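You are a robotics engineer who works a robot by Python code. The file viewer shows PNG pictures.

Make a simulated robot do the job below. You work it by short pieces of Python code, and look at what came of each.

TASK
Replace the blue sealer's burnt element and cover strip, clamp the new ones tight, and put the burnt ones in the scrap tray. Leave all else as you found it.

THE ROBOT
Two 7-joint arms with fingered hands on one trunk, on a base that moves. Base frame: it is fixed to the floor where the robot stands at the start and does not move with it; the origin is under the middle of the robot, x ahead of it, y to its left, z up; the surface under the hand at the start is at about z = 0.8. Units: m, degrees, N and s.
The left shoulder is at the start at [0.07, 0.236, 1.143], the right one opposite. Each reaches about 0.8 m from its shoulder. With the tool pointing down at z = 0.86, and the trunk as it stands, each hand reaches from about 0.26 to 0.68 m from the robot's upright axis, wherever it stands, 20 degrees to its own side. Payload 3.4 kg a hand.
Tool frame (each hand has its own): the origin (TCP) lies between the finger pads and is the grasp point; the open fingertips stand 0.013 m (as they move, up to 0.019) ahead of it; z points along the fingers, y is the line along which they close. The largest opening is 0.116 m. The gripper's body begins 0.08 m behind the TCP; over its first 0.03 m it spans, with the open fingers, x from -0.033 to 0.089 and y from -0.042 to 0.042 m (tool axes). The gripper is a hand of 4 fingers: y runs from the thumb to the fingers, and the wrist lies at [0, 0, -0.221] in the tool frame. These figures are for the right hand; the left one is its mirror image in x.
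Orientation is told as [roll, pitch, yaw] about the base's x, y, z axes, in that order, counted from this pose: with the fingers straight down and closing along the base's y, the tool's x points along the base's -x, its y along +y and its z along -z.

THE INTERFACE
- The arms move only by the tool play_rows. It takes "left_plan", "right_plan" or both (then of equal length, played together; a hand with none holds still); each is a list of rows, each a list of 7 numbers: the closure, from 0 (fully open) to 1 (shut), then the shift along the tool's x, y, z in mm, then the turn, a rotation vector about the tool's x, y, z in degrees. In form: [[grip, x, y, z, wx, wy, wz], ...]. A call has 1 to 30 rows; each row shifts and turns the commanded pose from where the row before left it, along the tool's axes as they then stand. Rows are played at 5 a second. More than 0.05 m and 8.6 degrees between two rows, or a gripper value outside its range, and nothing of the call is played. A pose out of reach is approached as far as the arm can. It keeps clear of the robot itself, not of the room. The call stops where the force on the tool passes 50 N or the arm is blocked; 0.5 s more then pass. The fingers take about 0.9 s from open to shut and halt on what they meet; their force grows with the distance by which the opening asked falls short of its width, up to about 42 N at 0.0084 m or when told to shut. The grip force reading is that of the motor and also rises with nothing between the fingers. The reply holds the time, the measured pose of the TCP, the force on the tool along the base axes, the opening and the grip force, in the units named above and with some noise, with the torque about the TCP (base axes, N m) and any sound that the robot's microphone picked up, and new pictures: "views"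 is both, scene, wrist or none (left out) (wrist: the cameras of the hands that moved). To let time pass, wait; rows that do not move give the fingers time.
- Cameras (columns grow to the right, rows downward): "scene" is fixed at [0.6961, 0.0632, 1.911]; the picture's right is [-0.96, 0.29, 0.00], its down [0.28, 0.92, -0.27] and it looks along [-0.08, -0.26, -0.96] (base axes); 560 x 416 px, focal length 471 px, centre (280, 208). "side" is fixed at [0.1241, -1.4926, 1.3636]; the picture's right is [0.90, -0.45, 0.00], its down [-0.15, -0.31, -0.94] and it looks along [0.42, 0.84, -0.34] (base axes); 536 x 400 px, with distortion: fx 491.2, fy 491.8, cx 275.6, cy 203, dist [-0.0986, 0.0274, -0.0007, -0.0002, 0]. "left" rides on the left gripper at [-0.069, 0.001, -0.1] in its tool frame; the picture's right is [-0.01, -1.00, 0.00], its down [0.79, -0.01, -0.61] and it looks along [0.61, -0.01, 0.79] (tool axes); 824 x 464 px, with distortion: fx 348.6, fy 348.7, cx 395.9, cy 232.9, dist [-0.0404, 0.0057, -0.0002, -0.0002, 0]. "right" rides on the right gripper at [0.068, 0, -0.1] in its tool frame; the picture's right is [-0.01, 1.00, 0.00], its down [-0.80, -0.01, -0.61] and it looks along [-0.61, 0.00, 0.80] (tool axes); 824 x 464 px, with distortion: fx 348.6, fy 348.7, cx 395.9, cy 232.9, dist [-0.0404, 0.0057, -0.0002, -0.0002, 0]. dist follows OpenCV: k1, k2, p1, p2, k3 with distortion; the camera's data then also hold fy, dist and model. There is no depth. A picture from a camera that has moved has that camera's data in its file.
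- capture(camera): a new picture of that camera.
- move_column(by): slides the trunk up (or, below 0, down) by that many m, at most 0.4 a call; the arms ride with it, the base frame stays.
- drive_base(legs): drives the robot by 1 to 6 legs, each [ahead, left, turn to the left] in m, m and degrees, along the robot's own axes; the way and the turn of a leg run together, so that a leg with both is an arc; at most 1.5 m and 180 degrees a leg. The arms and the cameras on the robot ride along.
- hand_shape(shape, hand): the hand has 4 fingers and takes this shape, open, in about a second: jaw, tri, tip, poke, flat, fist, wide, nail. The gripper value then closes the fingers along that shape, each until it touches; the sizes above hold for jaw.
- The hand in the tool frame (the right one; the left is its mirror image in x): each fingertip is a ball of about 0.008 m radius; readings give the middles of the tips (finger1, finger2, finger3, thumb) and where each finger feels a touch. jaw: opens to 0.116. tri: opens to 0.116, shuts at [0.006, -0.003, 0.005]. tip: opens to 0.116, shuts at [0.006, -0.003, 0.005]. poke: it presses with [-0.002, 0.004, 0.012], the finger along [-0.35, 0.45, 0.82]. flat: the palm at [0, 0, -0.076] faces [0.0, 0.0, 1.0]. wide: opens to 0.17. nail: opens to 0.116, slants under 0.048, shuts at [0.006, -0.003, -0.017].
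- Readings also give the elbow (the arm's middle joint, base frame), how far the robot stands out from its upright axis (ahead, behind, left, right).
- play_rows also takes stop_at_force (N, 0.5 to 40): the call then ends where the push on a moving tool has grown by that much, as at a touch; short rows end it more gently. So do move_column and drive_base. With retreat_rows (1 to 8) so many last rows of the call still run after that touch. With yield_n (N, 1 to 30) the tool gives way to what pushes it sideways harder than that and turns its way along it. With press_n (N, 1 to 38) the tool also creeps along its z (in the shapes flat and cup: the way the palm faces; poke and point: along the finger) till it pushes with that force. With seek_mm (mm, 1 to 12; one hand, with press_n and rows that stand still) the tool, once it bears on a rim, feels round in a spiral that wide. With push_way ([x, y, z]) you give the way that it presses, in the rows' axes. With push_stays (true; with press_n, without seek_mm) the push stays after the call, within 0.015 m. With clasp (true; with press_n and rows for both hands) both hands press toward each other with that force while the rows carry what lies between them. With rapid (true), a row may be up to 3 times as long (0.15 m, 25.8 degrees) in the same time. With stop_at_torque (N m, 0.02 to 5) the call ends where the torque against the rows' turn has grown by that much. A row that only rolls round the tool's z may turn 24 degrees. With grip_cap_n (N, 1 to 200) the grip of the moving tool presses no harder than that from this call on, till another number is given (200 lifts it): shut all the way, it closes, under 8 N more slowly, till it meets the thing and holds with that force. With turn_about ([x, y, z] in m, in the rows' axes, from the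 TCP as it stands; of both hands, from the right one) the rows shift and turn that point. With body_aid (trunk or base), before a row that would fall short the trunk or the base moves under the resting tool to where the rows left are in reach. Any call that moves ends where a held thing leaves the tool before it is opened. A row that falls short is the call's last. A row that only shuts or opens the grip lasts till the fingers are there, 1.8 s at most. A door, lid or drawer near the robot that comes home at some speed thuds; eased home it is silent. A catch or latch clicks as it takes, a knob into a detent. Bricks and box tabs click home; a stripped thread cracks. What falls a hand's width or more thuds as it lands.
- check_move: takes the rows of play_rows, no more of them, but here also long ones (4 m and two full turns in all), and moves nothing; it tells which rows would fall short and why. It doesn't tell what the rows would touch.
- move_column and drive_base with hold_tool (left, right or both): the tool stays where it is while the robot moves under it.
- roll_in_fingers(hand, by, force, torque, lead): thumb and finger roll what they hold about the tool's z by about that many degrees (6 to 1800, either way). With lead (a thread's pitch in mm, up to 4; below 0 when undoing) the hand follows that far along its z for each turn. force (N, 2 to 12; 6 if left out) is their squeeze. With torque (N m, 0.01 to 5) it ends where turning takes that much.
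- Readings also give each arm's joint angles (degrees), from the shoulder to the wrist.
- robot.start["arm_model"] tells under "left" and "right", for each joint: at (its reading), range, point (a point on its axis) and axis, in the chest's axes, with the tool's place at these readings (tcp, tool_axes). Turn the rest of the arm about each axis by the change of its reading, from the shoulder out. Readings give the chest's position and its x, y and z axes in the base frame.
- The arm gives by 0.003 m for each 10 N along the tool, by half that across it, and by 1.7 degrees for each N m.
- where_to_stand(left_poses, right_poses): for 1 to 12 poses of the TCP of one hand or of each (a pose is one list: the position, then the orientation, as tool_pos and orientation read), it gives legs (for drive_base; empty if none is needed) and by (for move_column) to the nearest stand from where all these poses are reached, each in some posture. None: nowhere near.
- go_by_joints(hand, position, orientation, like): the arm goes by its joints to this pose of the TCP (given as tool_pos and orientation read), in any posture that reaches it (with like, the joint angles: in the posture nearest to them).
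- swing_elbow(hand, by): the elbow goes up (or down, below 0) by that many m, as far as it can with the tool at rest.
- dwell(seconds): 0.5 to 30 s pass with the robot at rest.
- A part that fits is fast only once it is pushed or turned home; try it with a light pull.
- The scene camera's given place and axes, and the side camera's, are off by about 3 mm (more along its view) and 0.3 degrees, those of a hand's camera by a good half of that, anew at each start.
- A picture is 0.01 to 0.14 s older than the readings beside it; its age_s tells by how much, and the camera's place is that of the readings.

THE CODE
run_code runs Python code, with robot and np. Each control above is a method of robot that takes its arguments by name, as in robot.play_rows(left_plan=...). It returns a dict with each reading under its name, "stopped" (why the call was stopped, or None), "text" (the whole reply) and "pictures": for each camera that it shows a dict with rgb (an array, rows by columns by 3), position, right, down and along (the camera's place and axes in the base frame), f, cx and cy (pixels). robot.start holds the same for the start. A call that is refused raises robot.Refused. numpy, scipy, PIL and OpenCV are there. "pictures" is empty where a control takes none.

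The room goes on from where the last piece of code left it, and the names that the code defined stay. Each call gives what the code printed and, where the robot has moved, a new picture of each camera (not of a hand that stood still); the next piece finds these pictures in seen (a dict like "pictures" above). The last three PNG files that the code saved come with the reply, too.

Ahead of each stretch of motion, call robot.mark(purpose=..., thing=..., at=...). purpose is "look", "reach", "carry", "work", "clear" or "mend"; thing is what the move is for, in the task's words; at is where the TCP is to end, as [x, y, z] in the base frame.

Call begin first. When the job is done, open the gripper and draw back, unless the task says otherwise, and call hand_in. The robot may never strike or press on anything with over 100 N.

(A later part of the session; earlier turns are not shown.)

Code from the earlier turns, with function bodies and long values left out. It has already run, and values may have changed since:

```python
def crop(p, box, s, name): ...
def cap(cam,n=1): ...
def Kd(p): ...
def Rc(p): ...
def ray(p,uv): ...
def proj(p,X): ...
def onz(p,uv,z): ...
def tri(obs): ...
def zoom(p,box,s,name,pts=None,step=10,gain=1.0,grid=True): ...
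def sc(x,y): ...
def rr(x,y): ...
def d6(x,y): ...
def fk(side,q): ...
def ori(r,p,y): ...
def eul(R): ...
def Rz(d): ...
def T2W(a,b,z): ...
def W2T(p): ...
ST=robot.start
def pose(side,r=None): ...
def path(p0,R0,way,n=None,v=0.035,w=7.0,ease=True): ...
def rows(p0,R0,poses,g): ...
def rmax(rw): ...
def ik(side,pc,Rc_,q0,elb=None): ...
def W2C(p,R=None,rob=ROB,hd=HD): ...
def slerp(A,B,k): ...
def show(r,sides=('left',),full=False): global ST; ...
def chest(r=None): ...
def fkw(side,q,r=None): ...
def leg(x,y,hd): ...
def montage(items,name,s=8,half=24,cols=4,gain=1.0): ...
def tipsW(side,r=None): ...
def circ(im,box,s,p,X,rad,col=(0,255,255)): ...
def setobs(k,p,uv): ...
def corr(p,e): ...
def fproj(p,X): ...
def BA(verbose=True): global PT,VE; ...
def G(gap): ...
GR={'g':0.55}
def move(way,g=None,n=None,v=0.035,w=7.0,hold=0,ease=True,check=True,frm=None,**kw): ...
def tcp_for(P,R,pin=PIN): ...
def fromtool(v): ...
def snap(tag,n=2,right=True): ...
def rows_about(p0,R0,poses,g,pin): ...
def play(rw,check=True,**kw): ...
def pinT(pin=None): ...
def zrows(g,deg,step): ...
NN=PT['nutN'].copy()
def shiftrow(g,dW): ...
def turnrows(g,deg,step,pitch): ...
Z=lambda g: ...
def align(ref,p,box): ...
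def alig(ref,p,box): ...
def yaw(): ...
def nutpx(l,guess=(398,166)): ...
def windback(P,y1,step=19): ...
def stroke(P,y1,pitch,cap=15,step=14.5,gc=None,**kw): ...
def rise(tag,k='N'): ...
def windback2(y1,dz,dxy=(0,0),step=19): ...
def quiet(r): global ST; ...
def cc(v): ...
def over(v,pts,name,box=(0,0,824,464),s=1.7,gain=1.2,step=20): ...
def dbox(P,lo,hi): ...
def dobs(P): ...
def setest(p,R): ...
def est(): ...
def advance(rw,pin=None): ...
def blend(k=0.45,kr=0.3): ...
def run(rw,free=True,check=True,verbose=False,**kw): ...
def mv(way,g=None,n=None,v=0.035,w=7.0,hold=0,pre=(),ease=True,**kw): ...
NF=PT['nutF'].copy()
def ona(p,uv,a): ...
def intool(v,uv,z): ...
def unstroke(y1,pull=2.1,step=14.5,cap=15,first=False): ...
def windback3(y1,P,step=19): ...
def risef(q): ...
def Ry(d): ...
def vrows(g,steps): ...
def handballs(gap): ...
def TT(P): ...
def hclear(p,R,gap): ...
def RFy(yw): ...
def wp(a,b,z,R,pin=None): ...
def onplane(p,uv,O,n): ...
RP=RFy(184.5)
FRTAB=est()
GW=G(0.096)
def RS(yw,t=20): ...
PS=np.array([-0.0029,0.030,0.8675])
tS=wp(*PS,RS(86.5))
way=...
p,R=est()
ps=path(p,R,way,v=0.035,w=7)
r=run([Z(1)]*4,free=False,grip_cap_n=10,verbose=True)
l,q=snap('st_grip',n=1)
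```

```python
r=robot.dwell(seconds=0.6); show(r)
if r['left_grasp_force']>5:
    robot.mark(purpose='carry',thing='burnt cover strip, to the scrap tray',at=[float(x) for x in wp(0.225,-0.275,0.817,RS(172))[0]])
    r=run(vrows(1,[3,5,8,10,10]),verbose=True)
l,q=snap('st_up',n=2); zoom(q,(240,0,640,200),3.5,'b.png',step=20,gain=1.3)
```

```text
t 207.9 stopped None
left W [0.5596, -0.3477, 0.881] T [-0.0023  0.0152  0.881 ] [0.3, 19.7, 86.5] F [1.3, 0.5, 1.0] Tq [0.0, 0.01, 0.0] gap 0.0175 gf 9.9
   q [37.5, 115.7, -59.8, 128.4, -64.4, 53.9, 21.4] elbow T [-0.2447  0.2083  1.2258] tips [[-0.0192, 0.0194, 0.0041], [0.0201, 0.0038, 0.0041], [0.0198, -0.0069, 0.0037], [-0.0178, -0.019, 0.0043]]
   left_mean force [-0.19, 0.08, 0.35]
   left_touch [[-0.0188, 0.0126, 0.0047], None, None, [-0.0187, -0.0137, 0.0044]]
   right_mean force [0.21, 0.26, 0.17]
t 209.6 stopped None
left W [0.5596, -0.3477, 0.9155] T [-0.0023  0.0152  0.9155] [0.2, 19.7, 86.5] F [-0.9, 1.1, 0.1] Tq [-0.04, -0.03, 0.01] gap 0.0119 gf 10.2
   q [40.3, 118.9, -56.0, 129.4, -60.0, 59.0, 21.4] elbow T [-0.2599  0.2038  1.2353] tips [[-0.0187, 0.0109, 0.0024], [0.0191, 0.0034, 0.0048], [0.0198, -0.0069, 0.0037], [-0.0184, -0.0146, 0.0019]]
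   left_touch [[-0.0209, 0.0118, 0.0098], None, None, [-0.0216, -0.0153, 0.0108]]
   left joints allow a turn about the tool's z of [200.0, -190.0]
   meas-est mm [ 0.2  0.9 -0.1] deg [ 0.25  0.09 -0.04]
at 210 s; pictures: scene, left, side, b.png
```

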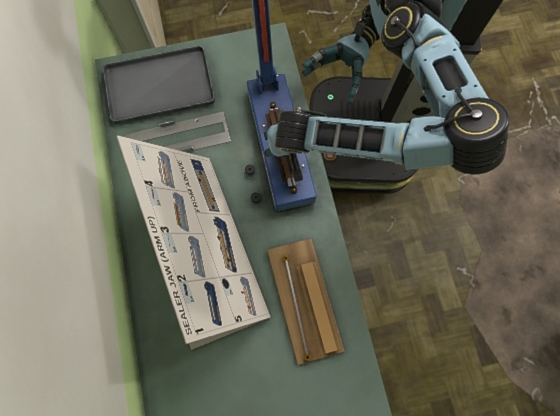

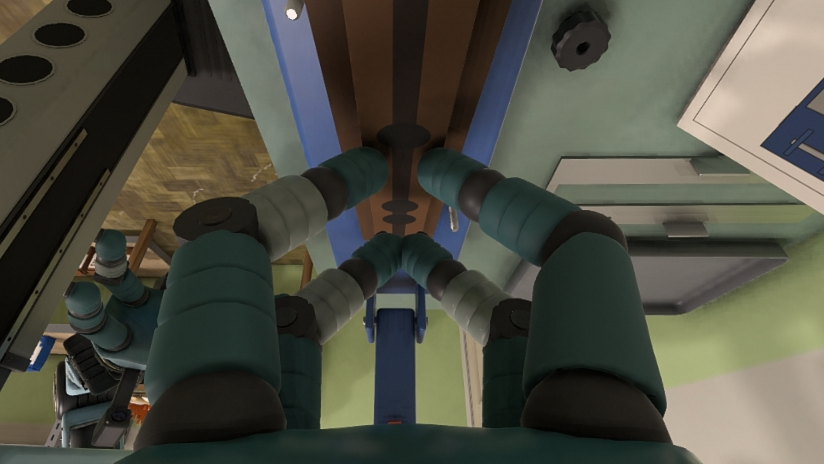

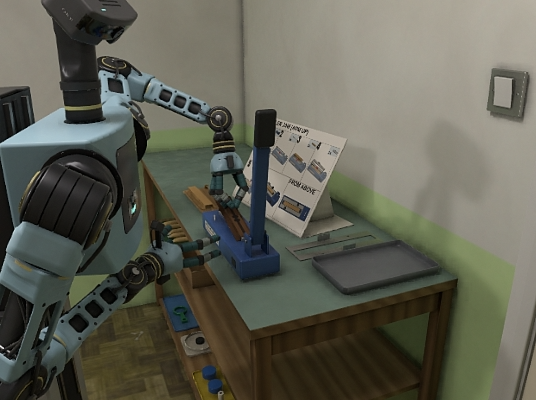

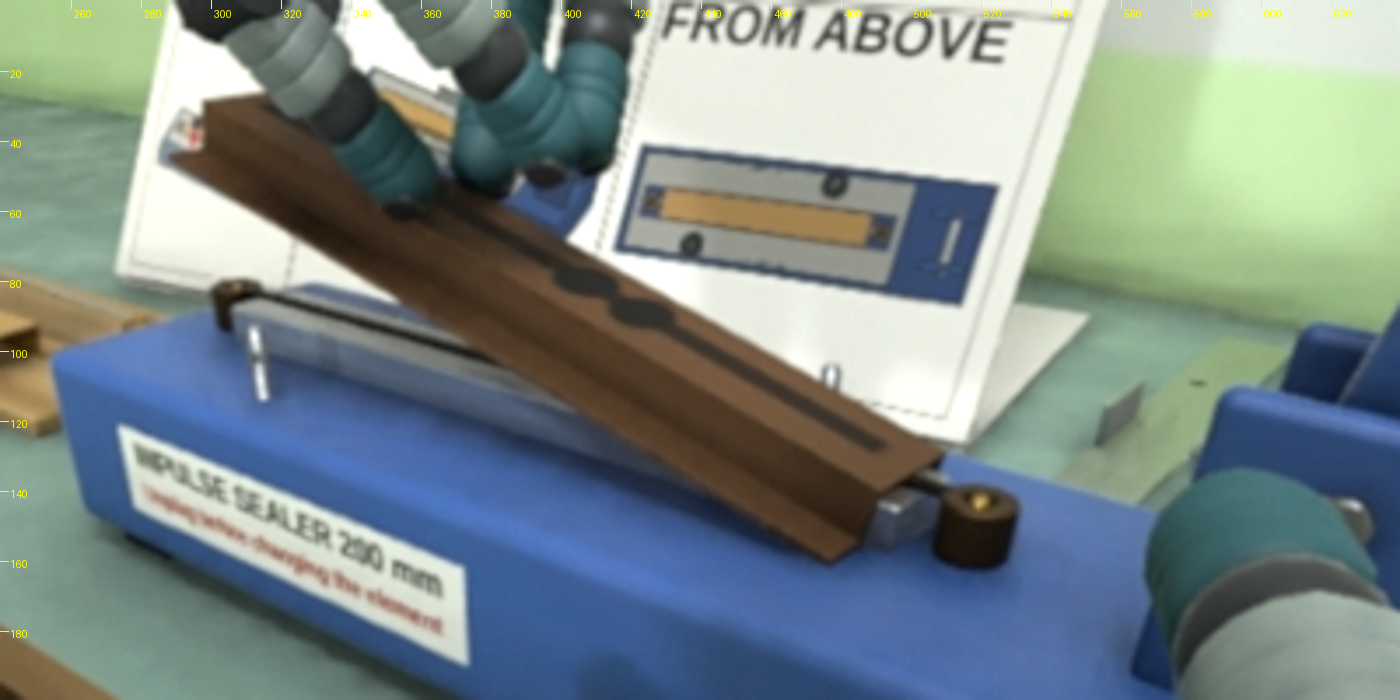

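```python
robot.mark(purpose='mend',thing='burnt cover strip, lay back and grip in the middle',at=[float(x) for x in T2W(-0.003,0.006,0.871)])
r=run(vrows(1,[-4,-4,-4,-4,-4,-3,-2,-2,-2,-2]),stop_at_force=2.0,verbose=True); print(pinT())
l,q=snap('st_back',n=2); zoom(q,(240,0,640,200),3.5,'b.png',step=20,gain=1.3)
```

```text
t 212.4 stopped stopped in row 10 (left hand): the force on the tool changed by as much as was asked; the commanded pose now lies on the row's line, as far along as the tool got
left W [0.5589, -0.3479, 0.8877] T [-0.003   0.0149  0.8877] [0.3, 19.7, 86.5] F [0.1, -0.9, 0.0] Tq [0.02, 0.01, 0.0] gap 0.0111 gf 9.7
   q [37.5, 116.4, -58.9, 128.7, -63.4, 54.5, 21.3] elbow T [-0.2466  0.2074  1.2313] tips [[-0.0187, 0.0109, 0.0024], [0.0191, 0.0034, 0.0048], [0.0198, -0.0069, 0.0037], [-0.0179, -0.0143, 0.0032]]
   left_touch [[-0.0206, 0.0119, 0.0107], None, None, [-0.0201, -0.015, 0.0111]]
   left joints allow a turn about the tool's z of [190.0, -200.0]
   stopped in row 10 (left hand) the force on the tool changed by as much as was asked; the commanded pose now lies on the row's line, as far along as the tool got
[ -3.0441  31.1461 876.5879]
at 212 s; pictures: scene, left, side, b.png
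```

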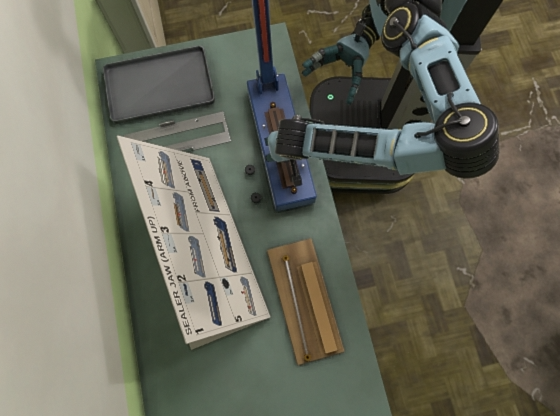

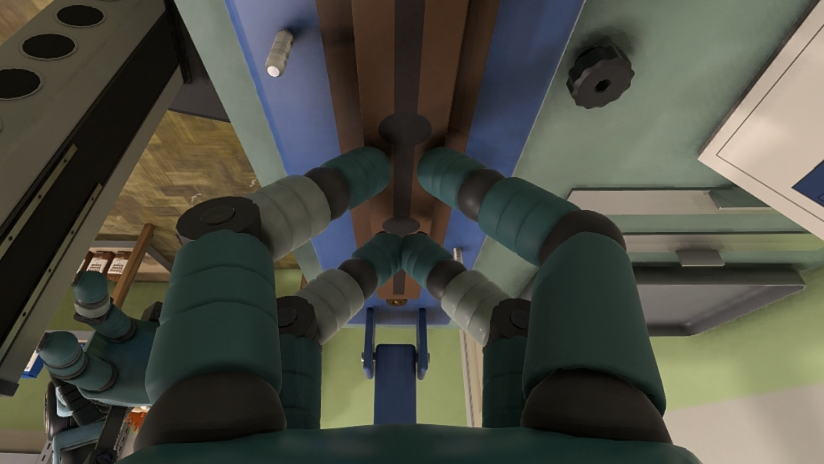

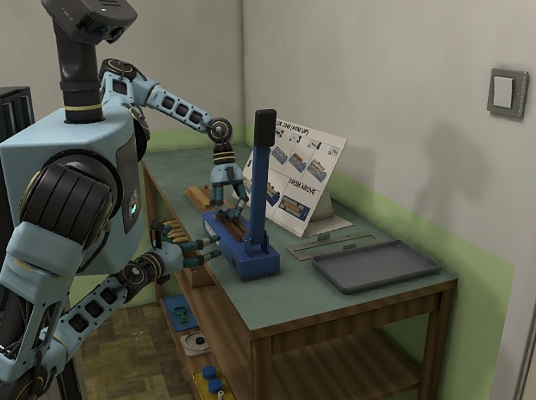

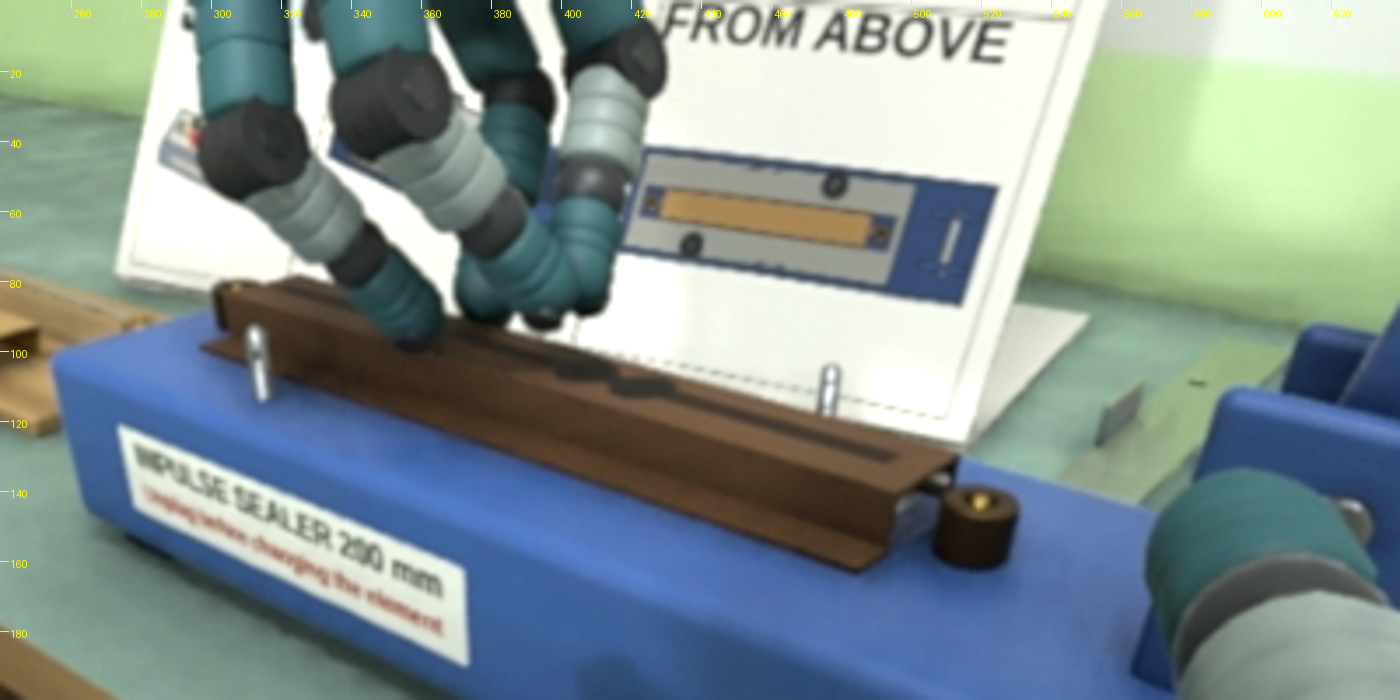

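```python
RV=ori(0,0,86.5); G33=G(0.033); ZP=np.array([0,0,0.005])
p,R=est(); setest(np.r_[tS[0][:2],p[2]],RS(86.5))
mv([wp(-0.0027,0.013,0.880,RS(86.5,8),ZP),wp(-0.0027,0.014,0.872,RV,ZP)],pre=[Z(G33)],v=0.008,w=6)
r=run(vrows(G33,[-1.5]*7),stop_at_force=1.5,verbose=True); print(pinT(ZP))
l,q=snap('st_at2',n=1); zoom(q,(240,0,640,200),3.5,'b.png',step=20,gain=1.3)
```

```text
t 214.6 None pin [ -1.5  33.4 870.9] [0.0, -0.1, 86.5] F [0.1, -0.7, 0.6] Tq [0.02, -0.01, -0.01] gf 0.1 q4 135.0 []
   meas-est mm [ 1.2  0.4 -1.1] deg [ 0.1  -0.01 -0.  ]
t 216.2 stopped stopped in row 6 (left hand): the force on the tool changed by as much as was asked; the commanded pose now lies on the row's line, as far along as the tool got
left W [0.5597, -0.349, 0.8708] T [-0.0022  0.0139  0.8708] [0.0, -0.1, 86.4] F [-0.9, -0.1, -0.8] Tq [-0.01, 0.01, -0.03] gap 0.0336 gf 0.1
   q [25.9, 107.4, -43.0, 134.8, -89.9, 67.8, 49.7] elbow T [-0.2043  0.2091  1.2072] tips [[-0.0187, 0.0238, 0.0049], [0.0188, 0.0238, 0.0051], [0.0188, -0.0249, 0.0036], [-0.0182, -0.0239, 0.0042]]
   left joints allow a turn about the tool's z of [220.0, -120.0]
   stopped in row 6 (left hand) the force on the tool changed by as much as was asked; the commanded pose now lies on the row's line, as far along as the tool got
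[ -2.1522  13.9033 865.8   ]
at 216 s; pictures: scene, left, side, b.png
```

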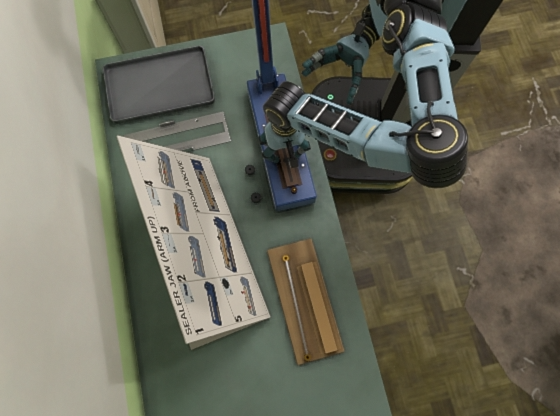

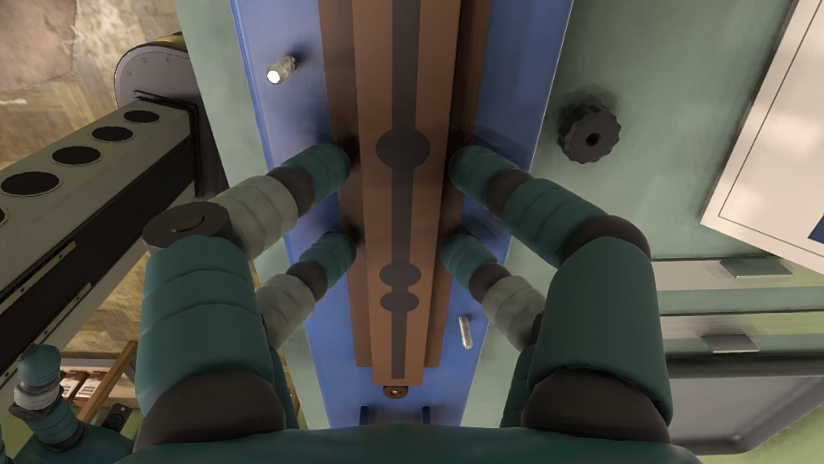

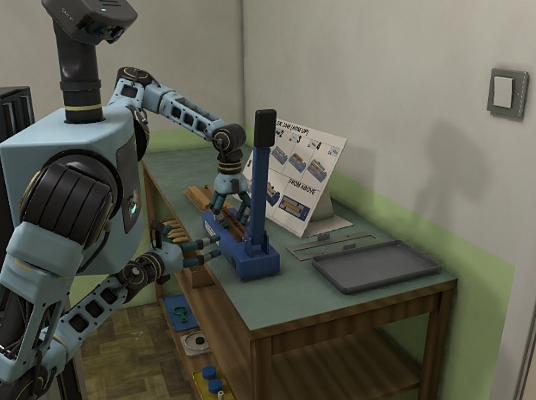

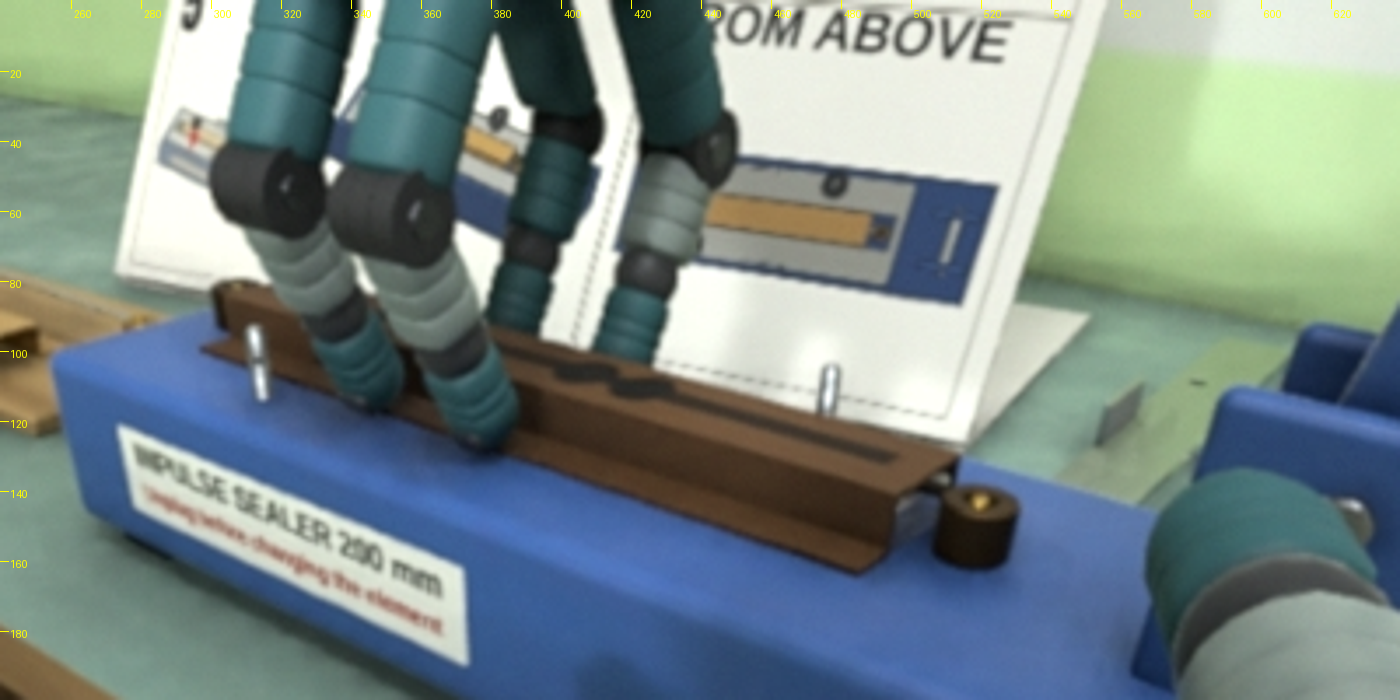

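```python
r=run([Z(1)]*3,free=False,grip_cap_n=8,verbose=True)
if r['left_grasp_force']<5: r=robot.dwell(seconds=0.5); show(r)
l,q=snap('st_grip2',n=2); STREF=l
robot.mark(purpose='carry',thing='burnt cover strip, to the scrap tray',at=[float(x) for x in T2W(0.238,-0.25,0.82)])
r=run(vrows(1,[3,5,8,10,10]),verbose=True)
l,q=snap('st_up2',n=3); zoom(q,(240,0,640,200),3.5,'b.png',step=20,gain=1.3); BAR_R=q
```

```text
t 217.4 stopped None
left W [0.5596, -0.3491, 0.871] T [-0.0022  0.0138  0.871 ] [0.0, 0.0, 86.4] F [0.5, -0.1, 0.6] Tq [-0.01, 0.03, -0.01] gap 0.0286 gf 8.4
   q [25.9, 107.4, -43.0, 134.7, -89.8, 67.8, 49.6] elbow T [-0.2043  0.2091  1.2072] tips [[-0.0195, 0.0218, 0.0049], [0.0192, 0.0215, 0.0057], [0.0194, -0.0223, 0.005], [-0.0183, -0.0214, 0.0049]]
   left_mean force [-0.25, 0.29, 0.65]
   left_touch [[-0.0191, 0.0242, 0.0139], [0.0193, 0.0238, 0.0142], [0.0185, -0.0234, 0.0144], [-0.0174, -0.0237, 0.013]]
   right_mean force [0.3, 0.05, -0.02]
   left joints allow a turn about the tool's z of [220.0, -120.0]
t 219.0 stopped None
left W [0.559, -0.3491, 0.9056] T [-0.0028  0.0138  0.9056] [0.0, -0.1, 86.4] F [0.0, 0.2, -0.2] Tq [-0.01, 0.0, -0.02] gap 0.0287 gf 8.1
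   q [29.4, 110.6, -39.6, 135.8, -83.3, 71.5, 47.8] elbow T [-0.218   0.2077  1.2196] tips [[-0.0195, 0.0218, 0.0049], [0.0192, 0.0215, 0.0057], [0.0194, -0.0223, 0.005], [-0.0183, -0.0214, 0.0049]]
   left_touch [[-0.0191, 0.0244, 0.0142], [0.0186, 0.0236, 0.0136], [0.0185, -0.0249, 0.0144], [-0.0185, -0.0241, 0.0124]]
   left joints allow a turn about the tool's z of [220.0, -140.0]
   meas-est mm [-0.7 -0.4 -1.2] deg [ 0.07 -0.   -0.1 ]
at 219 s; pictures: scene, left, side, b.png
```

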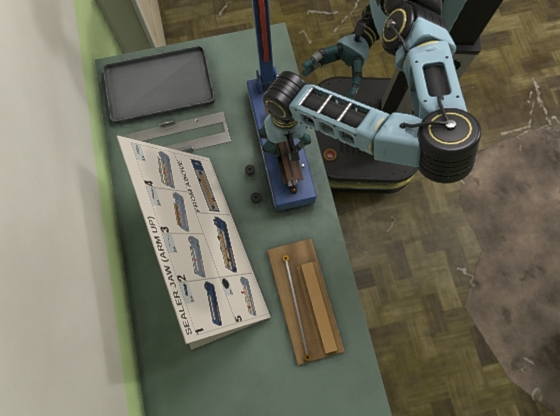

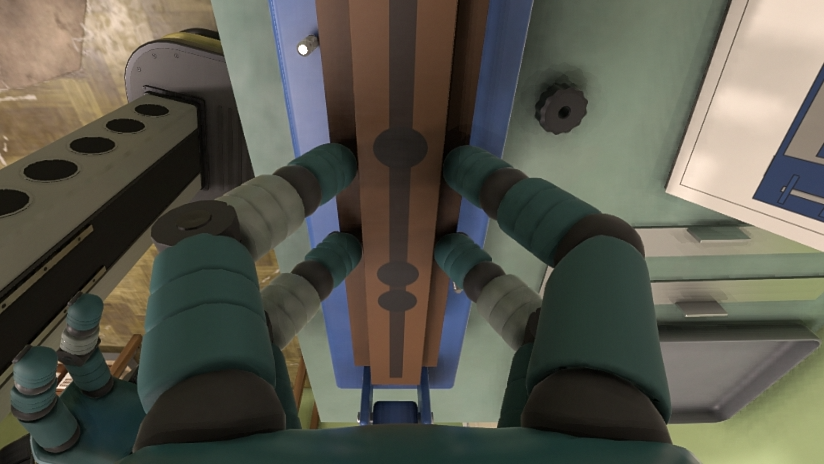

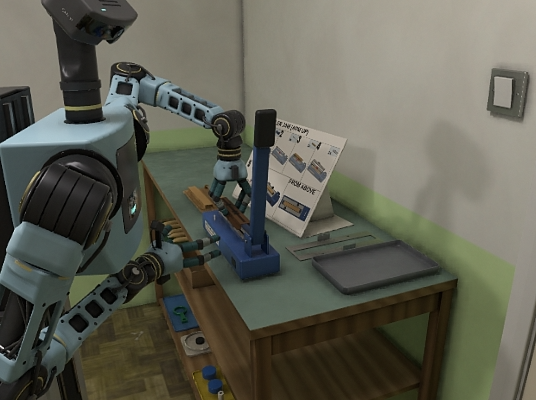

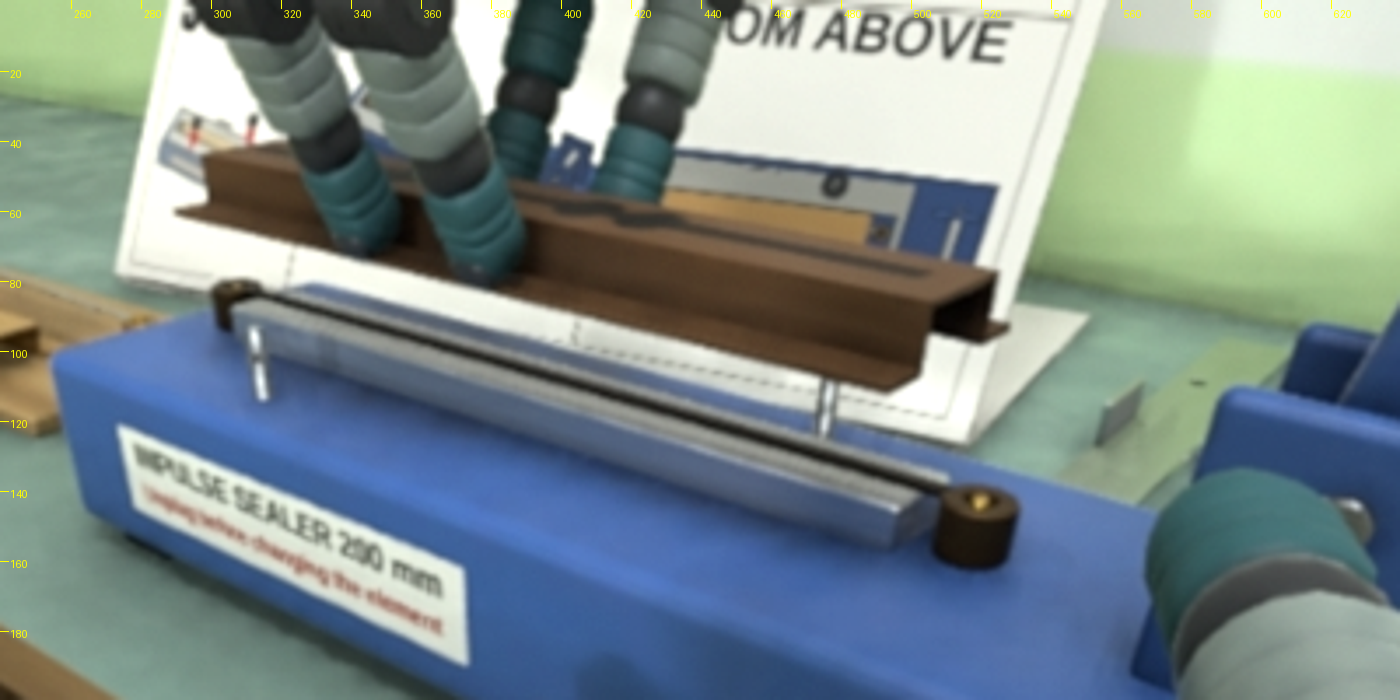

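```python
def V(yw): return ori(0,0,yw)
def armclear(r=None):
    r=r or ST; t,R,P=fkw('left',r['left_joint angles'],r); P=TT(P); arm=np.array([[-0.003,-0.174-0.165*(z-0.904),z] for z in np.linspace(0.9,1.2,16)]); out=[]
    for A,B in((P[1],P[3]),(P[3],P[5])):
        S=A+np.linspace(0,1,20)[:,None]*(B-A); out.append(np.linalg.norm(S[:,None]-arm[None],axis=-1).min())
    return np.round(out,3),P[3].round(3),P[5].round(3)
way=[wp(0.05,0.005,0.912,V(95),ZP),wp(0.115,-0.04,0.91,V(135),ZP),wp(0.175,-0.11,0.895,V(165),ZP),wp(0.21,-0.17,0.88,V(172),ZP)]
mv(way,v=0.03,w=7,verbose=True); print(armclear())
l,q=snap('st_mid',n=1)
p,R=est(); rw=rows(p,R,path(p,R,[wp(0.238,-0.25,0.855,V(172),ZP),wp(0.238,-0.25,0.815,V(172),ZP)],n=6),1); print(robot.check_move(left_plan=rw)['text'])
```

```text
t 223.0 stopped None
left W [0.7639, -0.5444, 0.8832] T [ 0.2136 -0.1687  0.8832] [-0.2, -0.4, 172.0] F [0.3, 0.3, -0.1] Tq [0.0, 0.0, 0.01] gap 0.0275 gf 8.1
   q [63.0, 33.9, -52.0, 74.2, -118.1, 103.8, 129.9] elbow T [-0.0175  0.021   1.0469] tips [[-0.0186, 0.0209, 0.0055], [0.0187, 0.0215, 0.0036], [0.0194, -0.0223, 0.005], [-0.0181, -0.02, 0.004]]
   left_touch [[-0.0164, 0.0224, 0.0141], [0.0215, 0.0235, 0.0124], [0.0174, -0.0254, 0.0138], [-0.0188, -0.0162, 0.0051]]
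   left joints allow a turn about the tool's z of [300.0, -50.0]
   meas-est mm [ 3.6  1.3 -1.8] deg [ 0.25  0.37 -0.  ]
(array([0.217, 0.162]), array([-0.021,  0.024,  1.048]), array([ 0.21 , -0.167,  1.107]))
every row is in reach
left fingertips at the last pose, as now bent (base frame): [[0.761, -0.644, 0.814], [0.798, -0.651, 0.815], [0.804, -0.607, 0.814], [0.767, -0.604, 0.815]]
at 223 s; pictures: scene, left, side
```

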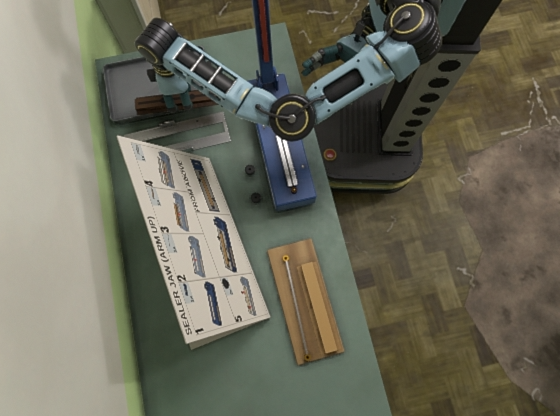

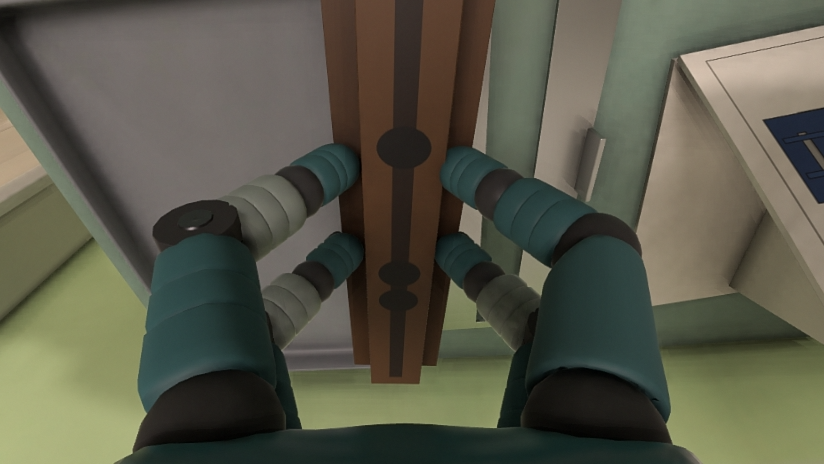

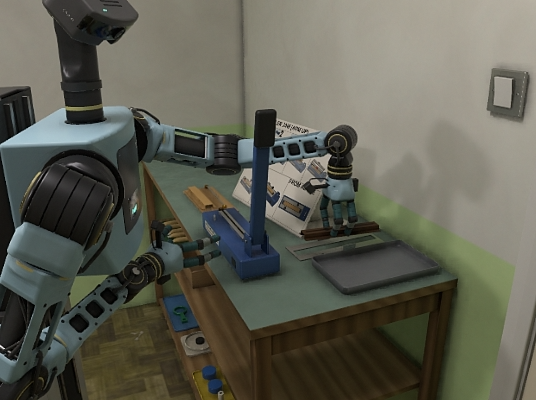

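```python
def predict(way,n=6):
    q=np.array(ST['left_joint angles']); c,A=chest(); p,R=pose('left'); t0,_,_=fkw('left',q); off=p-t0
    for pp,RR in path(p,R,way,n=n): q,e=ik('left',A.T@(pp-off-c),A.T@RR,q)
    r=dict(ST); r['left_joint angles']=q; return q.round(),armclear(r)
way=[wp(0.232,-0.235,0.865,V(172),ZP),wp(0.240,-0.252,0.845,V(172),ZP),wp(0.240,-0.252,0.823,V(172),ZP)]
pr=predict(way); print(pr)
if min(pr[1][0])>0.088:
    mv(way,v=0.022); print(armclear())
    r=run(vrows(1,[-2]*7),stop_at_force=1.5,verbose=True); print(pinT(ZP),armclear())
    l,q=snap('st_tray',n=1)
```

```text
(array([  67.,   15.,  -58.,   47., -124.,   93.,  126.]), (array([0.127, 0.098]), array([-0.011, -0.07 ,  1.051]), array([ 0.235, -0.25 ,  1.051])))
t 225.0 None pin [ 220.4 -249.8  821.3] [-0.2, -0.3, 172.0] F [0.0, 0.4, 0.6] Tq [0.01, -0.02, 0.01] gf 9.0 q4 47.1 []
   meas-est mm [-0.6  0.6 -1.8] deg [ 0.24  0.27 -0.  ]
(array([0.126, 0.098]), array([-0.009, -0.071,  1.05 ]), array([ 0.238, -0.25 ,  1.049]))
t 226.7 stopped stopped in row 6 (left hand): the force on the tool changed by as much as was asked; the commanded pose now lies on the row's line, as far along as the tool got
left W [0.785, -0.6292, 0.82] T [ 0.2398 -0.252   0.82  ] [-0.1, 0.0, 172.0] F [0.1, 0.1, 0.4] Tq [-0.03, -0.04, 0.03] gap 0.0262 gf 7.9
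   q [66.9, 14.5, -58.2, 46.7, -123.6, 91.8, 125.8] elbow T [-0.0071 -0.073   1.0468] tips [[-0.0188, 0.0197, 0.0038], [0.0185, 0.0197, 0.004], [0.0197, -0.0189, 0.004], [-0.0181, -0.02, 0.004]]
   left_touch [[-0.019, 0.0128, 0.0042], [0.0197, 0.013, 0.0042], [0.018, -0.0141, 0.0048], [-0.0178, -0.0133, 0.0038]]
   left joints allow a turn about the tool's z of [300.0, -50.0]
   stopped in row 6 (left hand) the force on the tool changed by as much as was asked; the commanded pose now lies on the row's line, as far along as the tool got
[ 239.834  -252.0199  815.    ] (array([0.124, 0.097]), array([-0.01 , -0.072,  1.048]), array([ 0.238, -0.251,  1.042]))
at 227 s; pictures: scene, left, side
```

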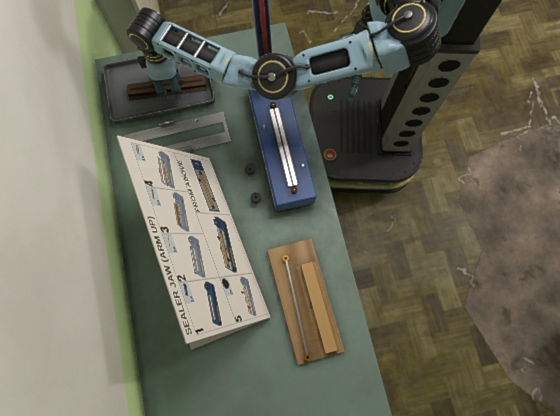

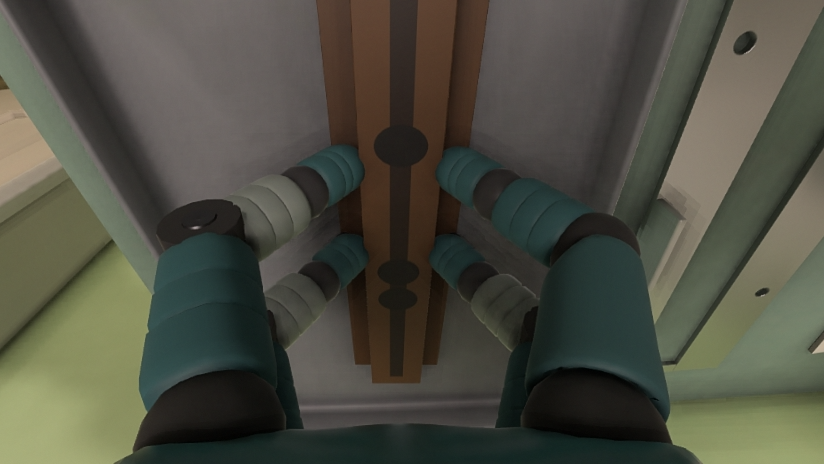

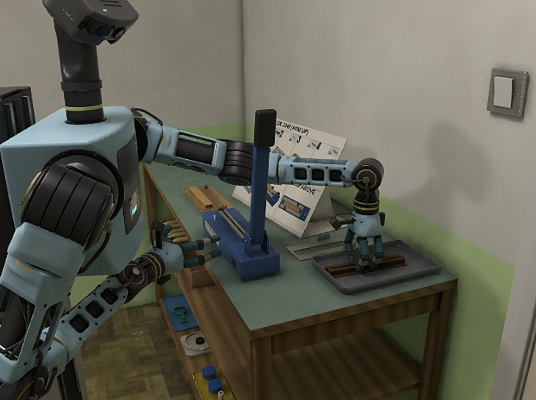

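```python
p,R=est(); G38=G(0.038)
robot.mark(purpose='clear',thing='burnt cover strip, let go in the scrap tray',at=[float(x) for x in p+[0,0,0.03]])
r=run([Z(G38)]+vrows(G38,[10,16]),grip_cap_n=8)
l,q=snap('st_left',n=1); TRAY1=l
robot.mark(purpose='reach',thing='burnt element',at=[float(x) for x in T2W(-0.003,0.008,0.86)])
way=[wp(0.215,-0.19,0.885,V(171),ZP),wp(0.165,-0.105,0.91,V(160),ZP),wp(0.07,-0.015,0.92,V(115),ZP),wp(-0.003,0.008,0.912,V(86.5),ZP)]
mv(way,g=([0,0.55,1],[G38,G38,0.0]),v=0.035,w=7)
l,q=snap('el_over',n=3); ELOVER=l
r=robot.hand_shape(shape='nail',hand='left'); GR['g']=0; show(r)
over(l,[PT['postR'],NN-[0,0,0.007],NF-[0,0,0.007]],'a.png',box=(200,0,600,400),s=3,gain=1.2); zoom(q,(280,60,560,180),5,'b.png',gain=1.3)
```

```text
t 228.4 None pin [ 221.  -250.2  840.9] [-0.1, -0.1, 172.0] F [-0.4, 0.3, 0.3] Tq [-0.01, 0.01, 0.0] gf 0.1 q4 49.1 []
   meas-est mm [ 0.2 -0.  -0.1] deg [0.04 0.   0.  ]
t 232.7 None pin [ -4.1  26.7 910.2] [-0.3, 0.1, 86.5] F [0.4, -0.6, -0.7] Tq [0.01, 0.0, 0.01] gf 0.0 q4 136.7 []
   meas-est mm [-1.2 -0.3 -1.8] deg [-0.12 -0.29  0.  ]
t 233.6 stopped None
left W [0.5573, -0.3548, 0.915] T [-0.0042  0.008   0.915 ] [-0.2, 0.1, 86.5] F [-0.1, 0.4, -0.7] Tq [0.0, 0.04, 0.0] gap 0.1155 gf 0.0
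   q [45.5, 105.9, -50.7, 136.6, -85.4, 79.0, 49.4] elbow T [-0.2229  0.2171  1.1886] tips [[-0.0174, 0.0662, 0.0054], [0.019, 0.066, 0.0042], [0.0198, -0.066, 0.005], [-0.0182, -0.0663, 0.0052]]
at 234 s; pictures: scene, left, side, a.png, b.png
```

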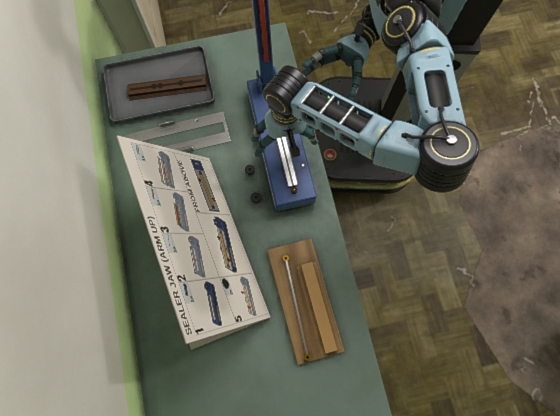

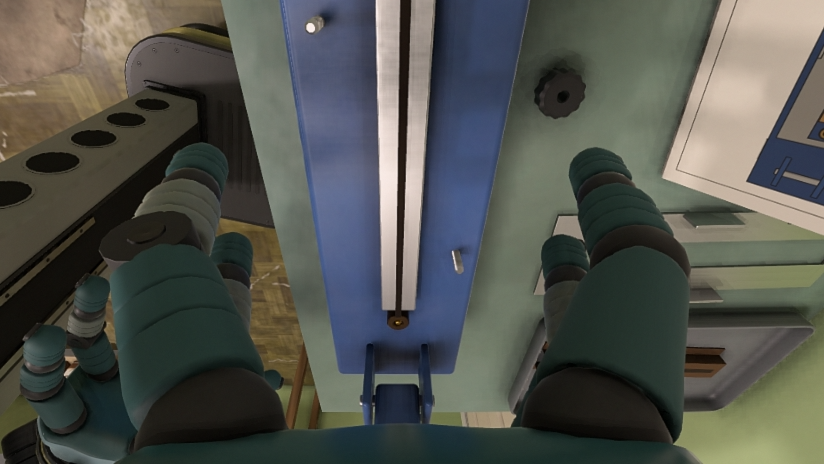

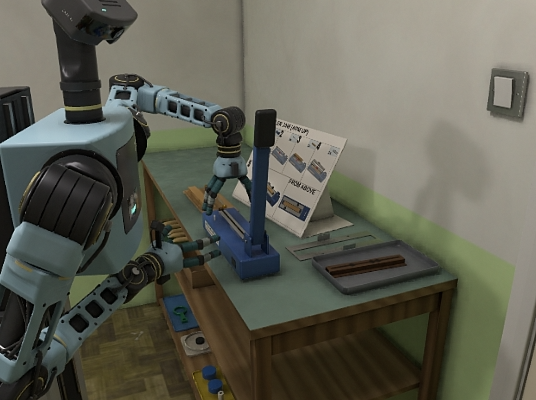

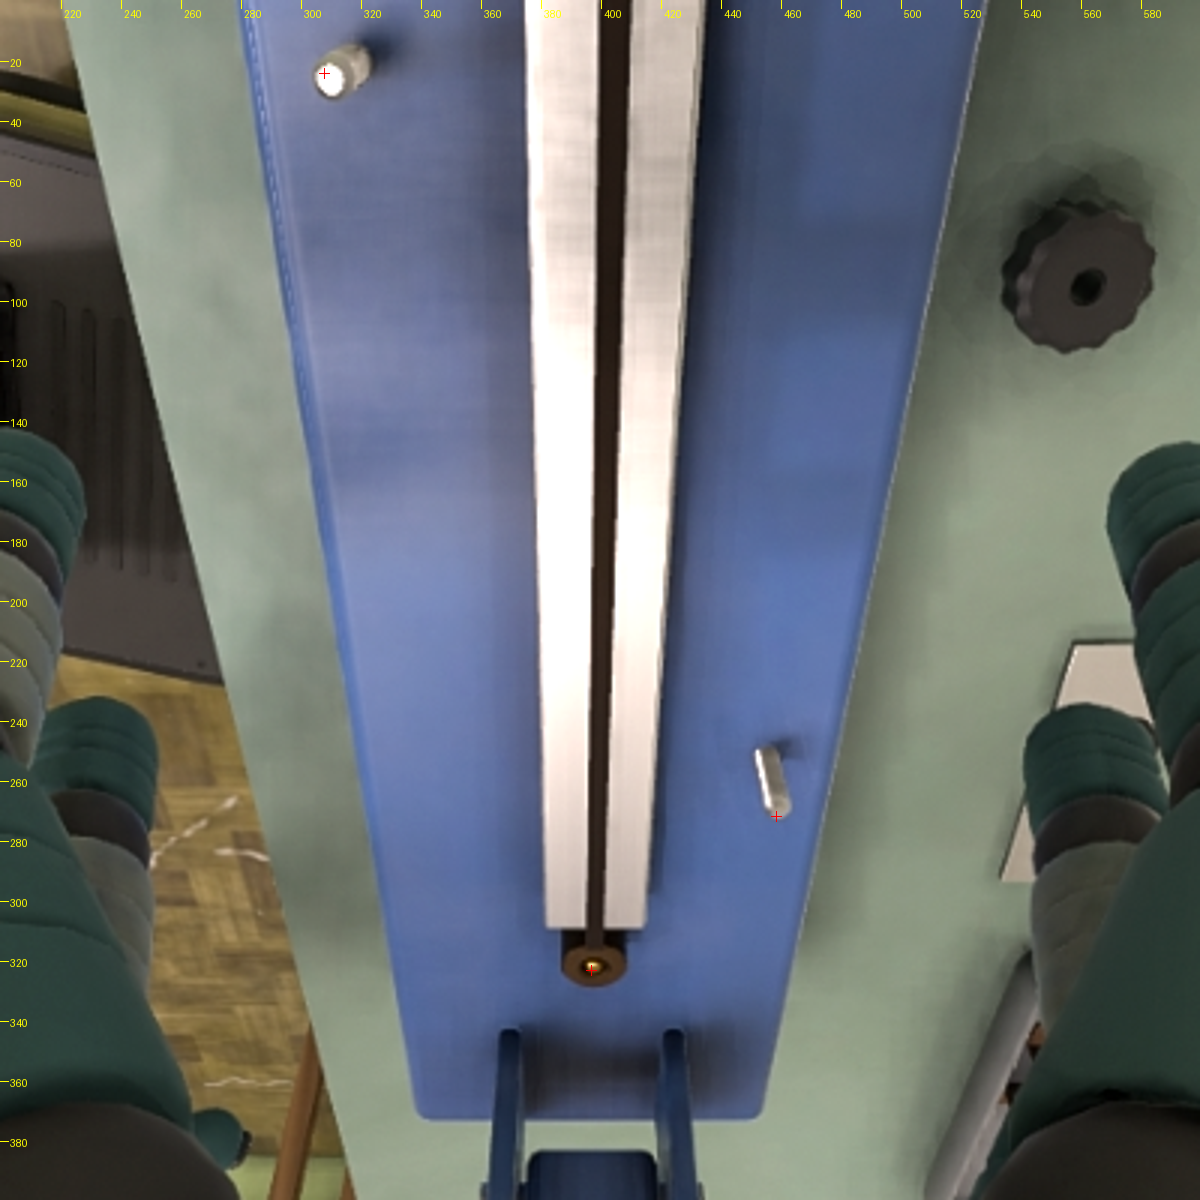

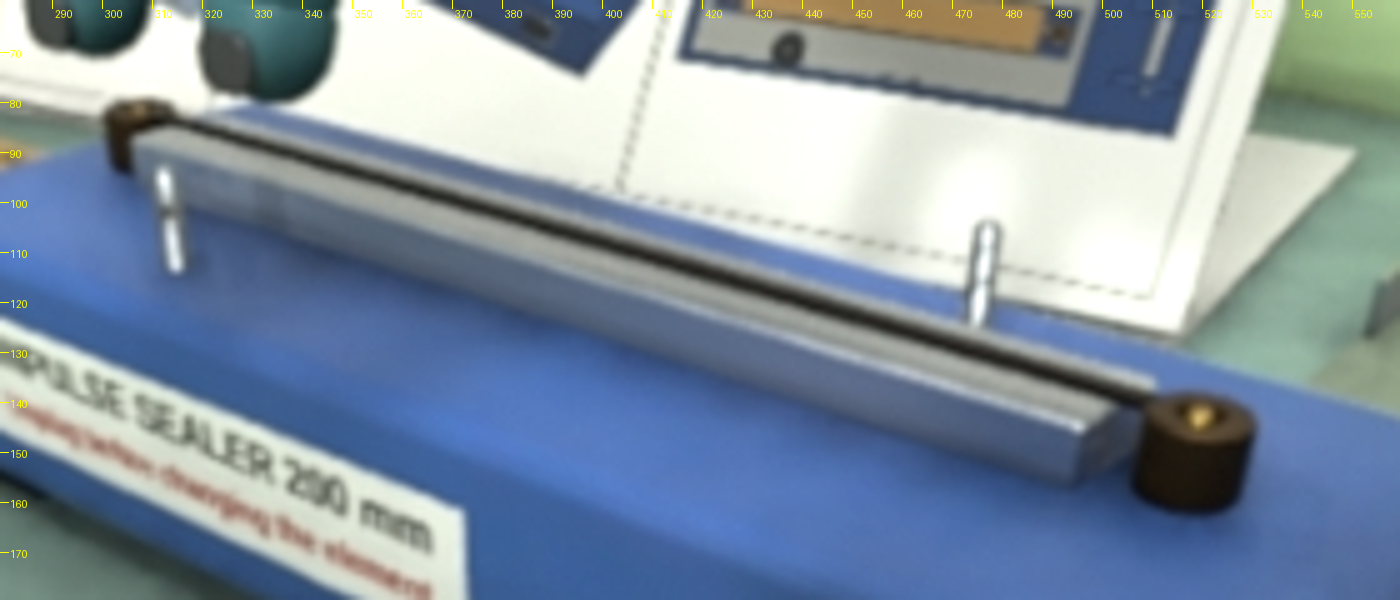

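```python
Z0=np.zeros(3); G14=G(0.014)
mv([wp(-0.0029,0.008,0.884,RV,Z0)],g=G14,n=6,hold=2,verbose=True)
l,q=snap('el_pre',n=2)
zoom(l,(200,0,600,400),3,'a.png',gain=1.2); zoom(q,(280,20,560,180),5,'b.png',gain=1.3)
```

```text
t 235.8 stopped None
left W [0.5573, -0.3536, 0.8831] T [-0.0043  0.0092  0.8831] [-0.2, 0.1, 86.5] F [0.0, -1.1, 0.0] Tq [-0.04, 0.01, 0.01] gap 0.0155 gf 0.2
   q [42.1, 104.1, -54.0, 135.9, -90.7, 74.7, 50.5] elbow T [-0.2124  0.2136  1.1861] tips [[-0.0193, 0.0151, -0.018], [0.0184, 0.0144, -0.0183], [0.0182, -0.0154, -0.0184], [-0.0186, -0.0156, -0.0173]]
   left_mean force [-0.16, 0.11, 0.12]
   right_mean force [0.04, 0.28, -0.03]
   left joints allow a turn about the tool's z of [220.0, -120.0]
   meas-est mm [-1.4  1.2 -0.9] deg [-0.11 -0.19  0.  ]
at 236 s; pictures: scene, left, side, a.png, b.png
```

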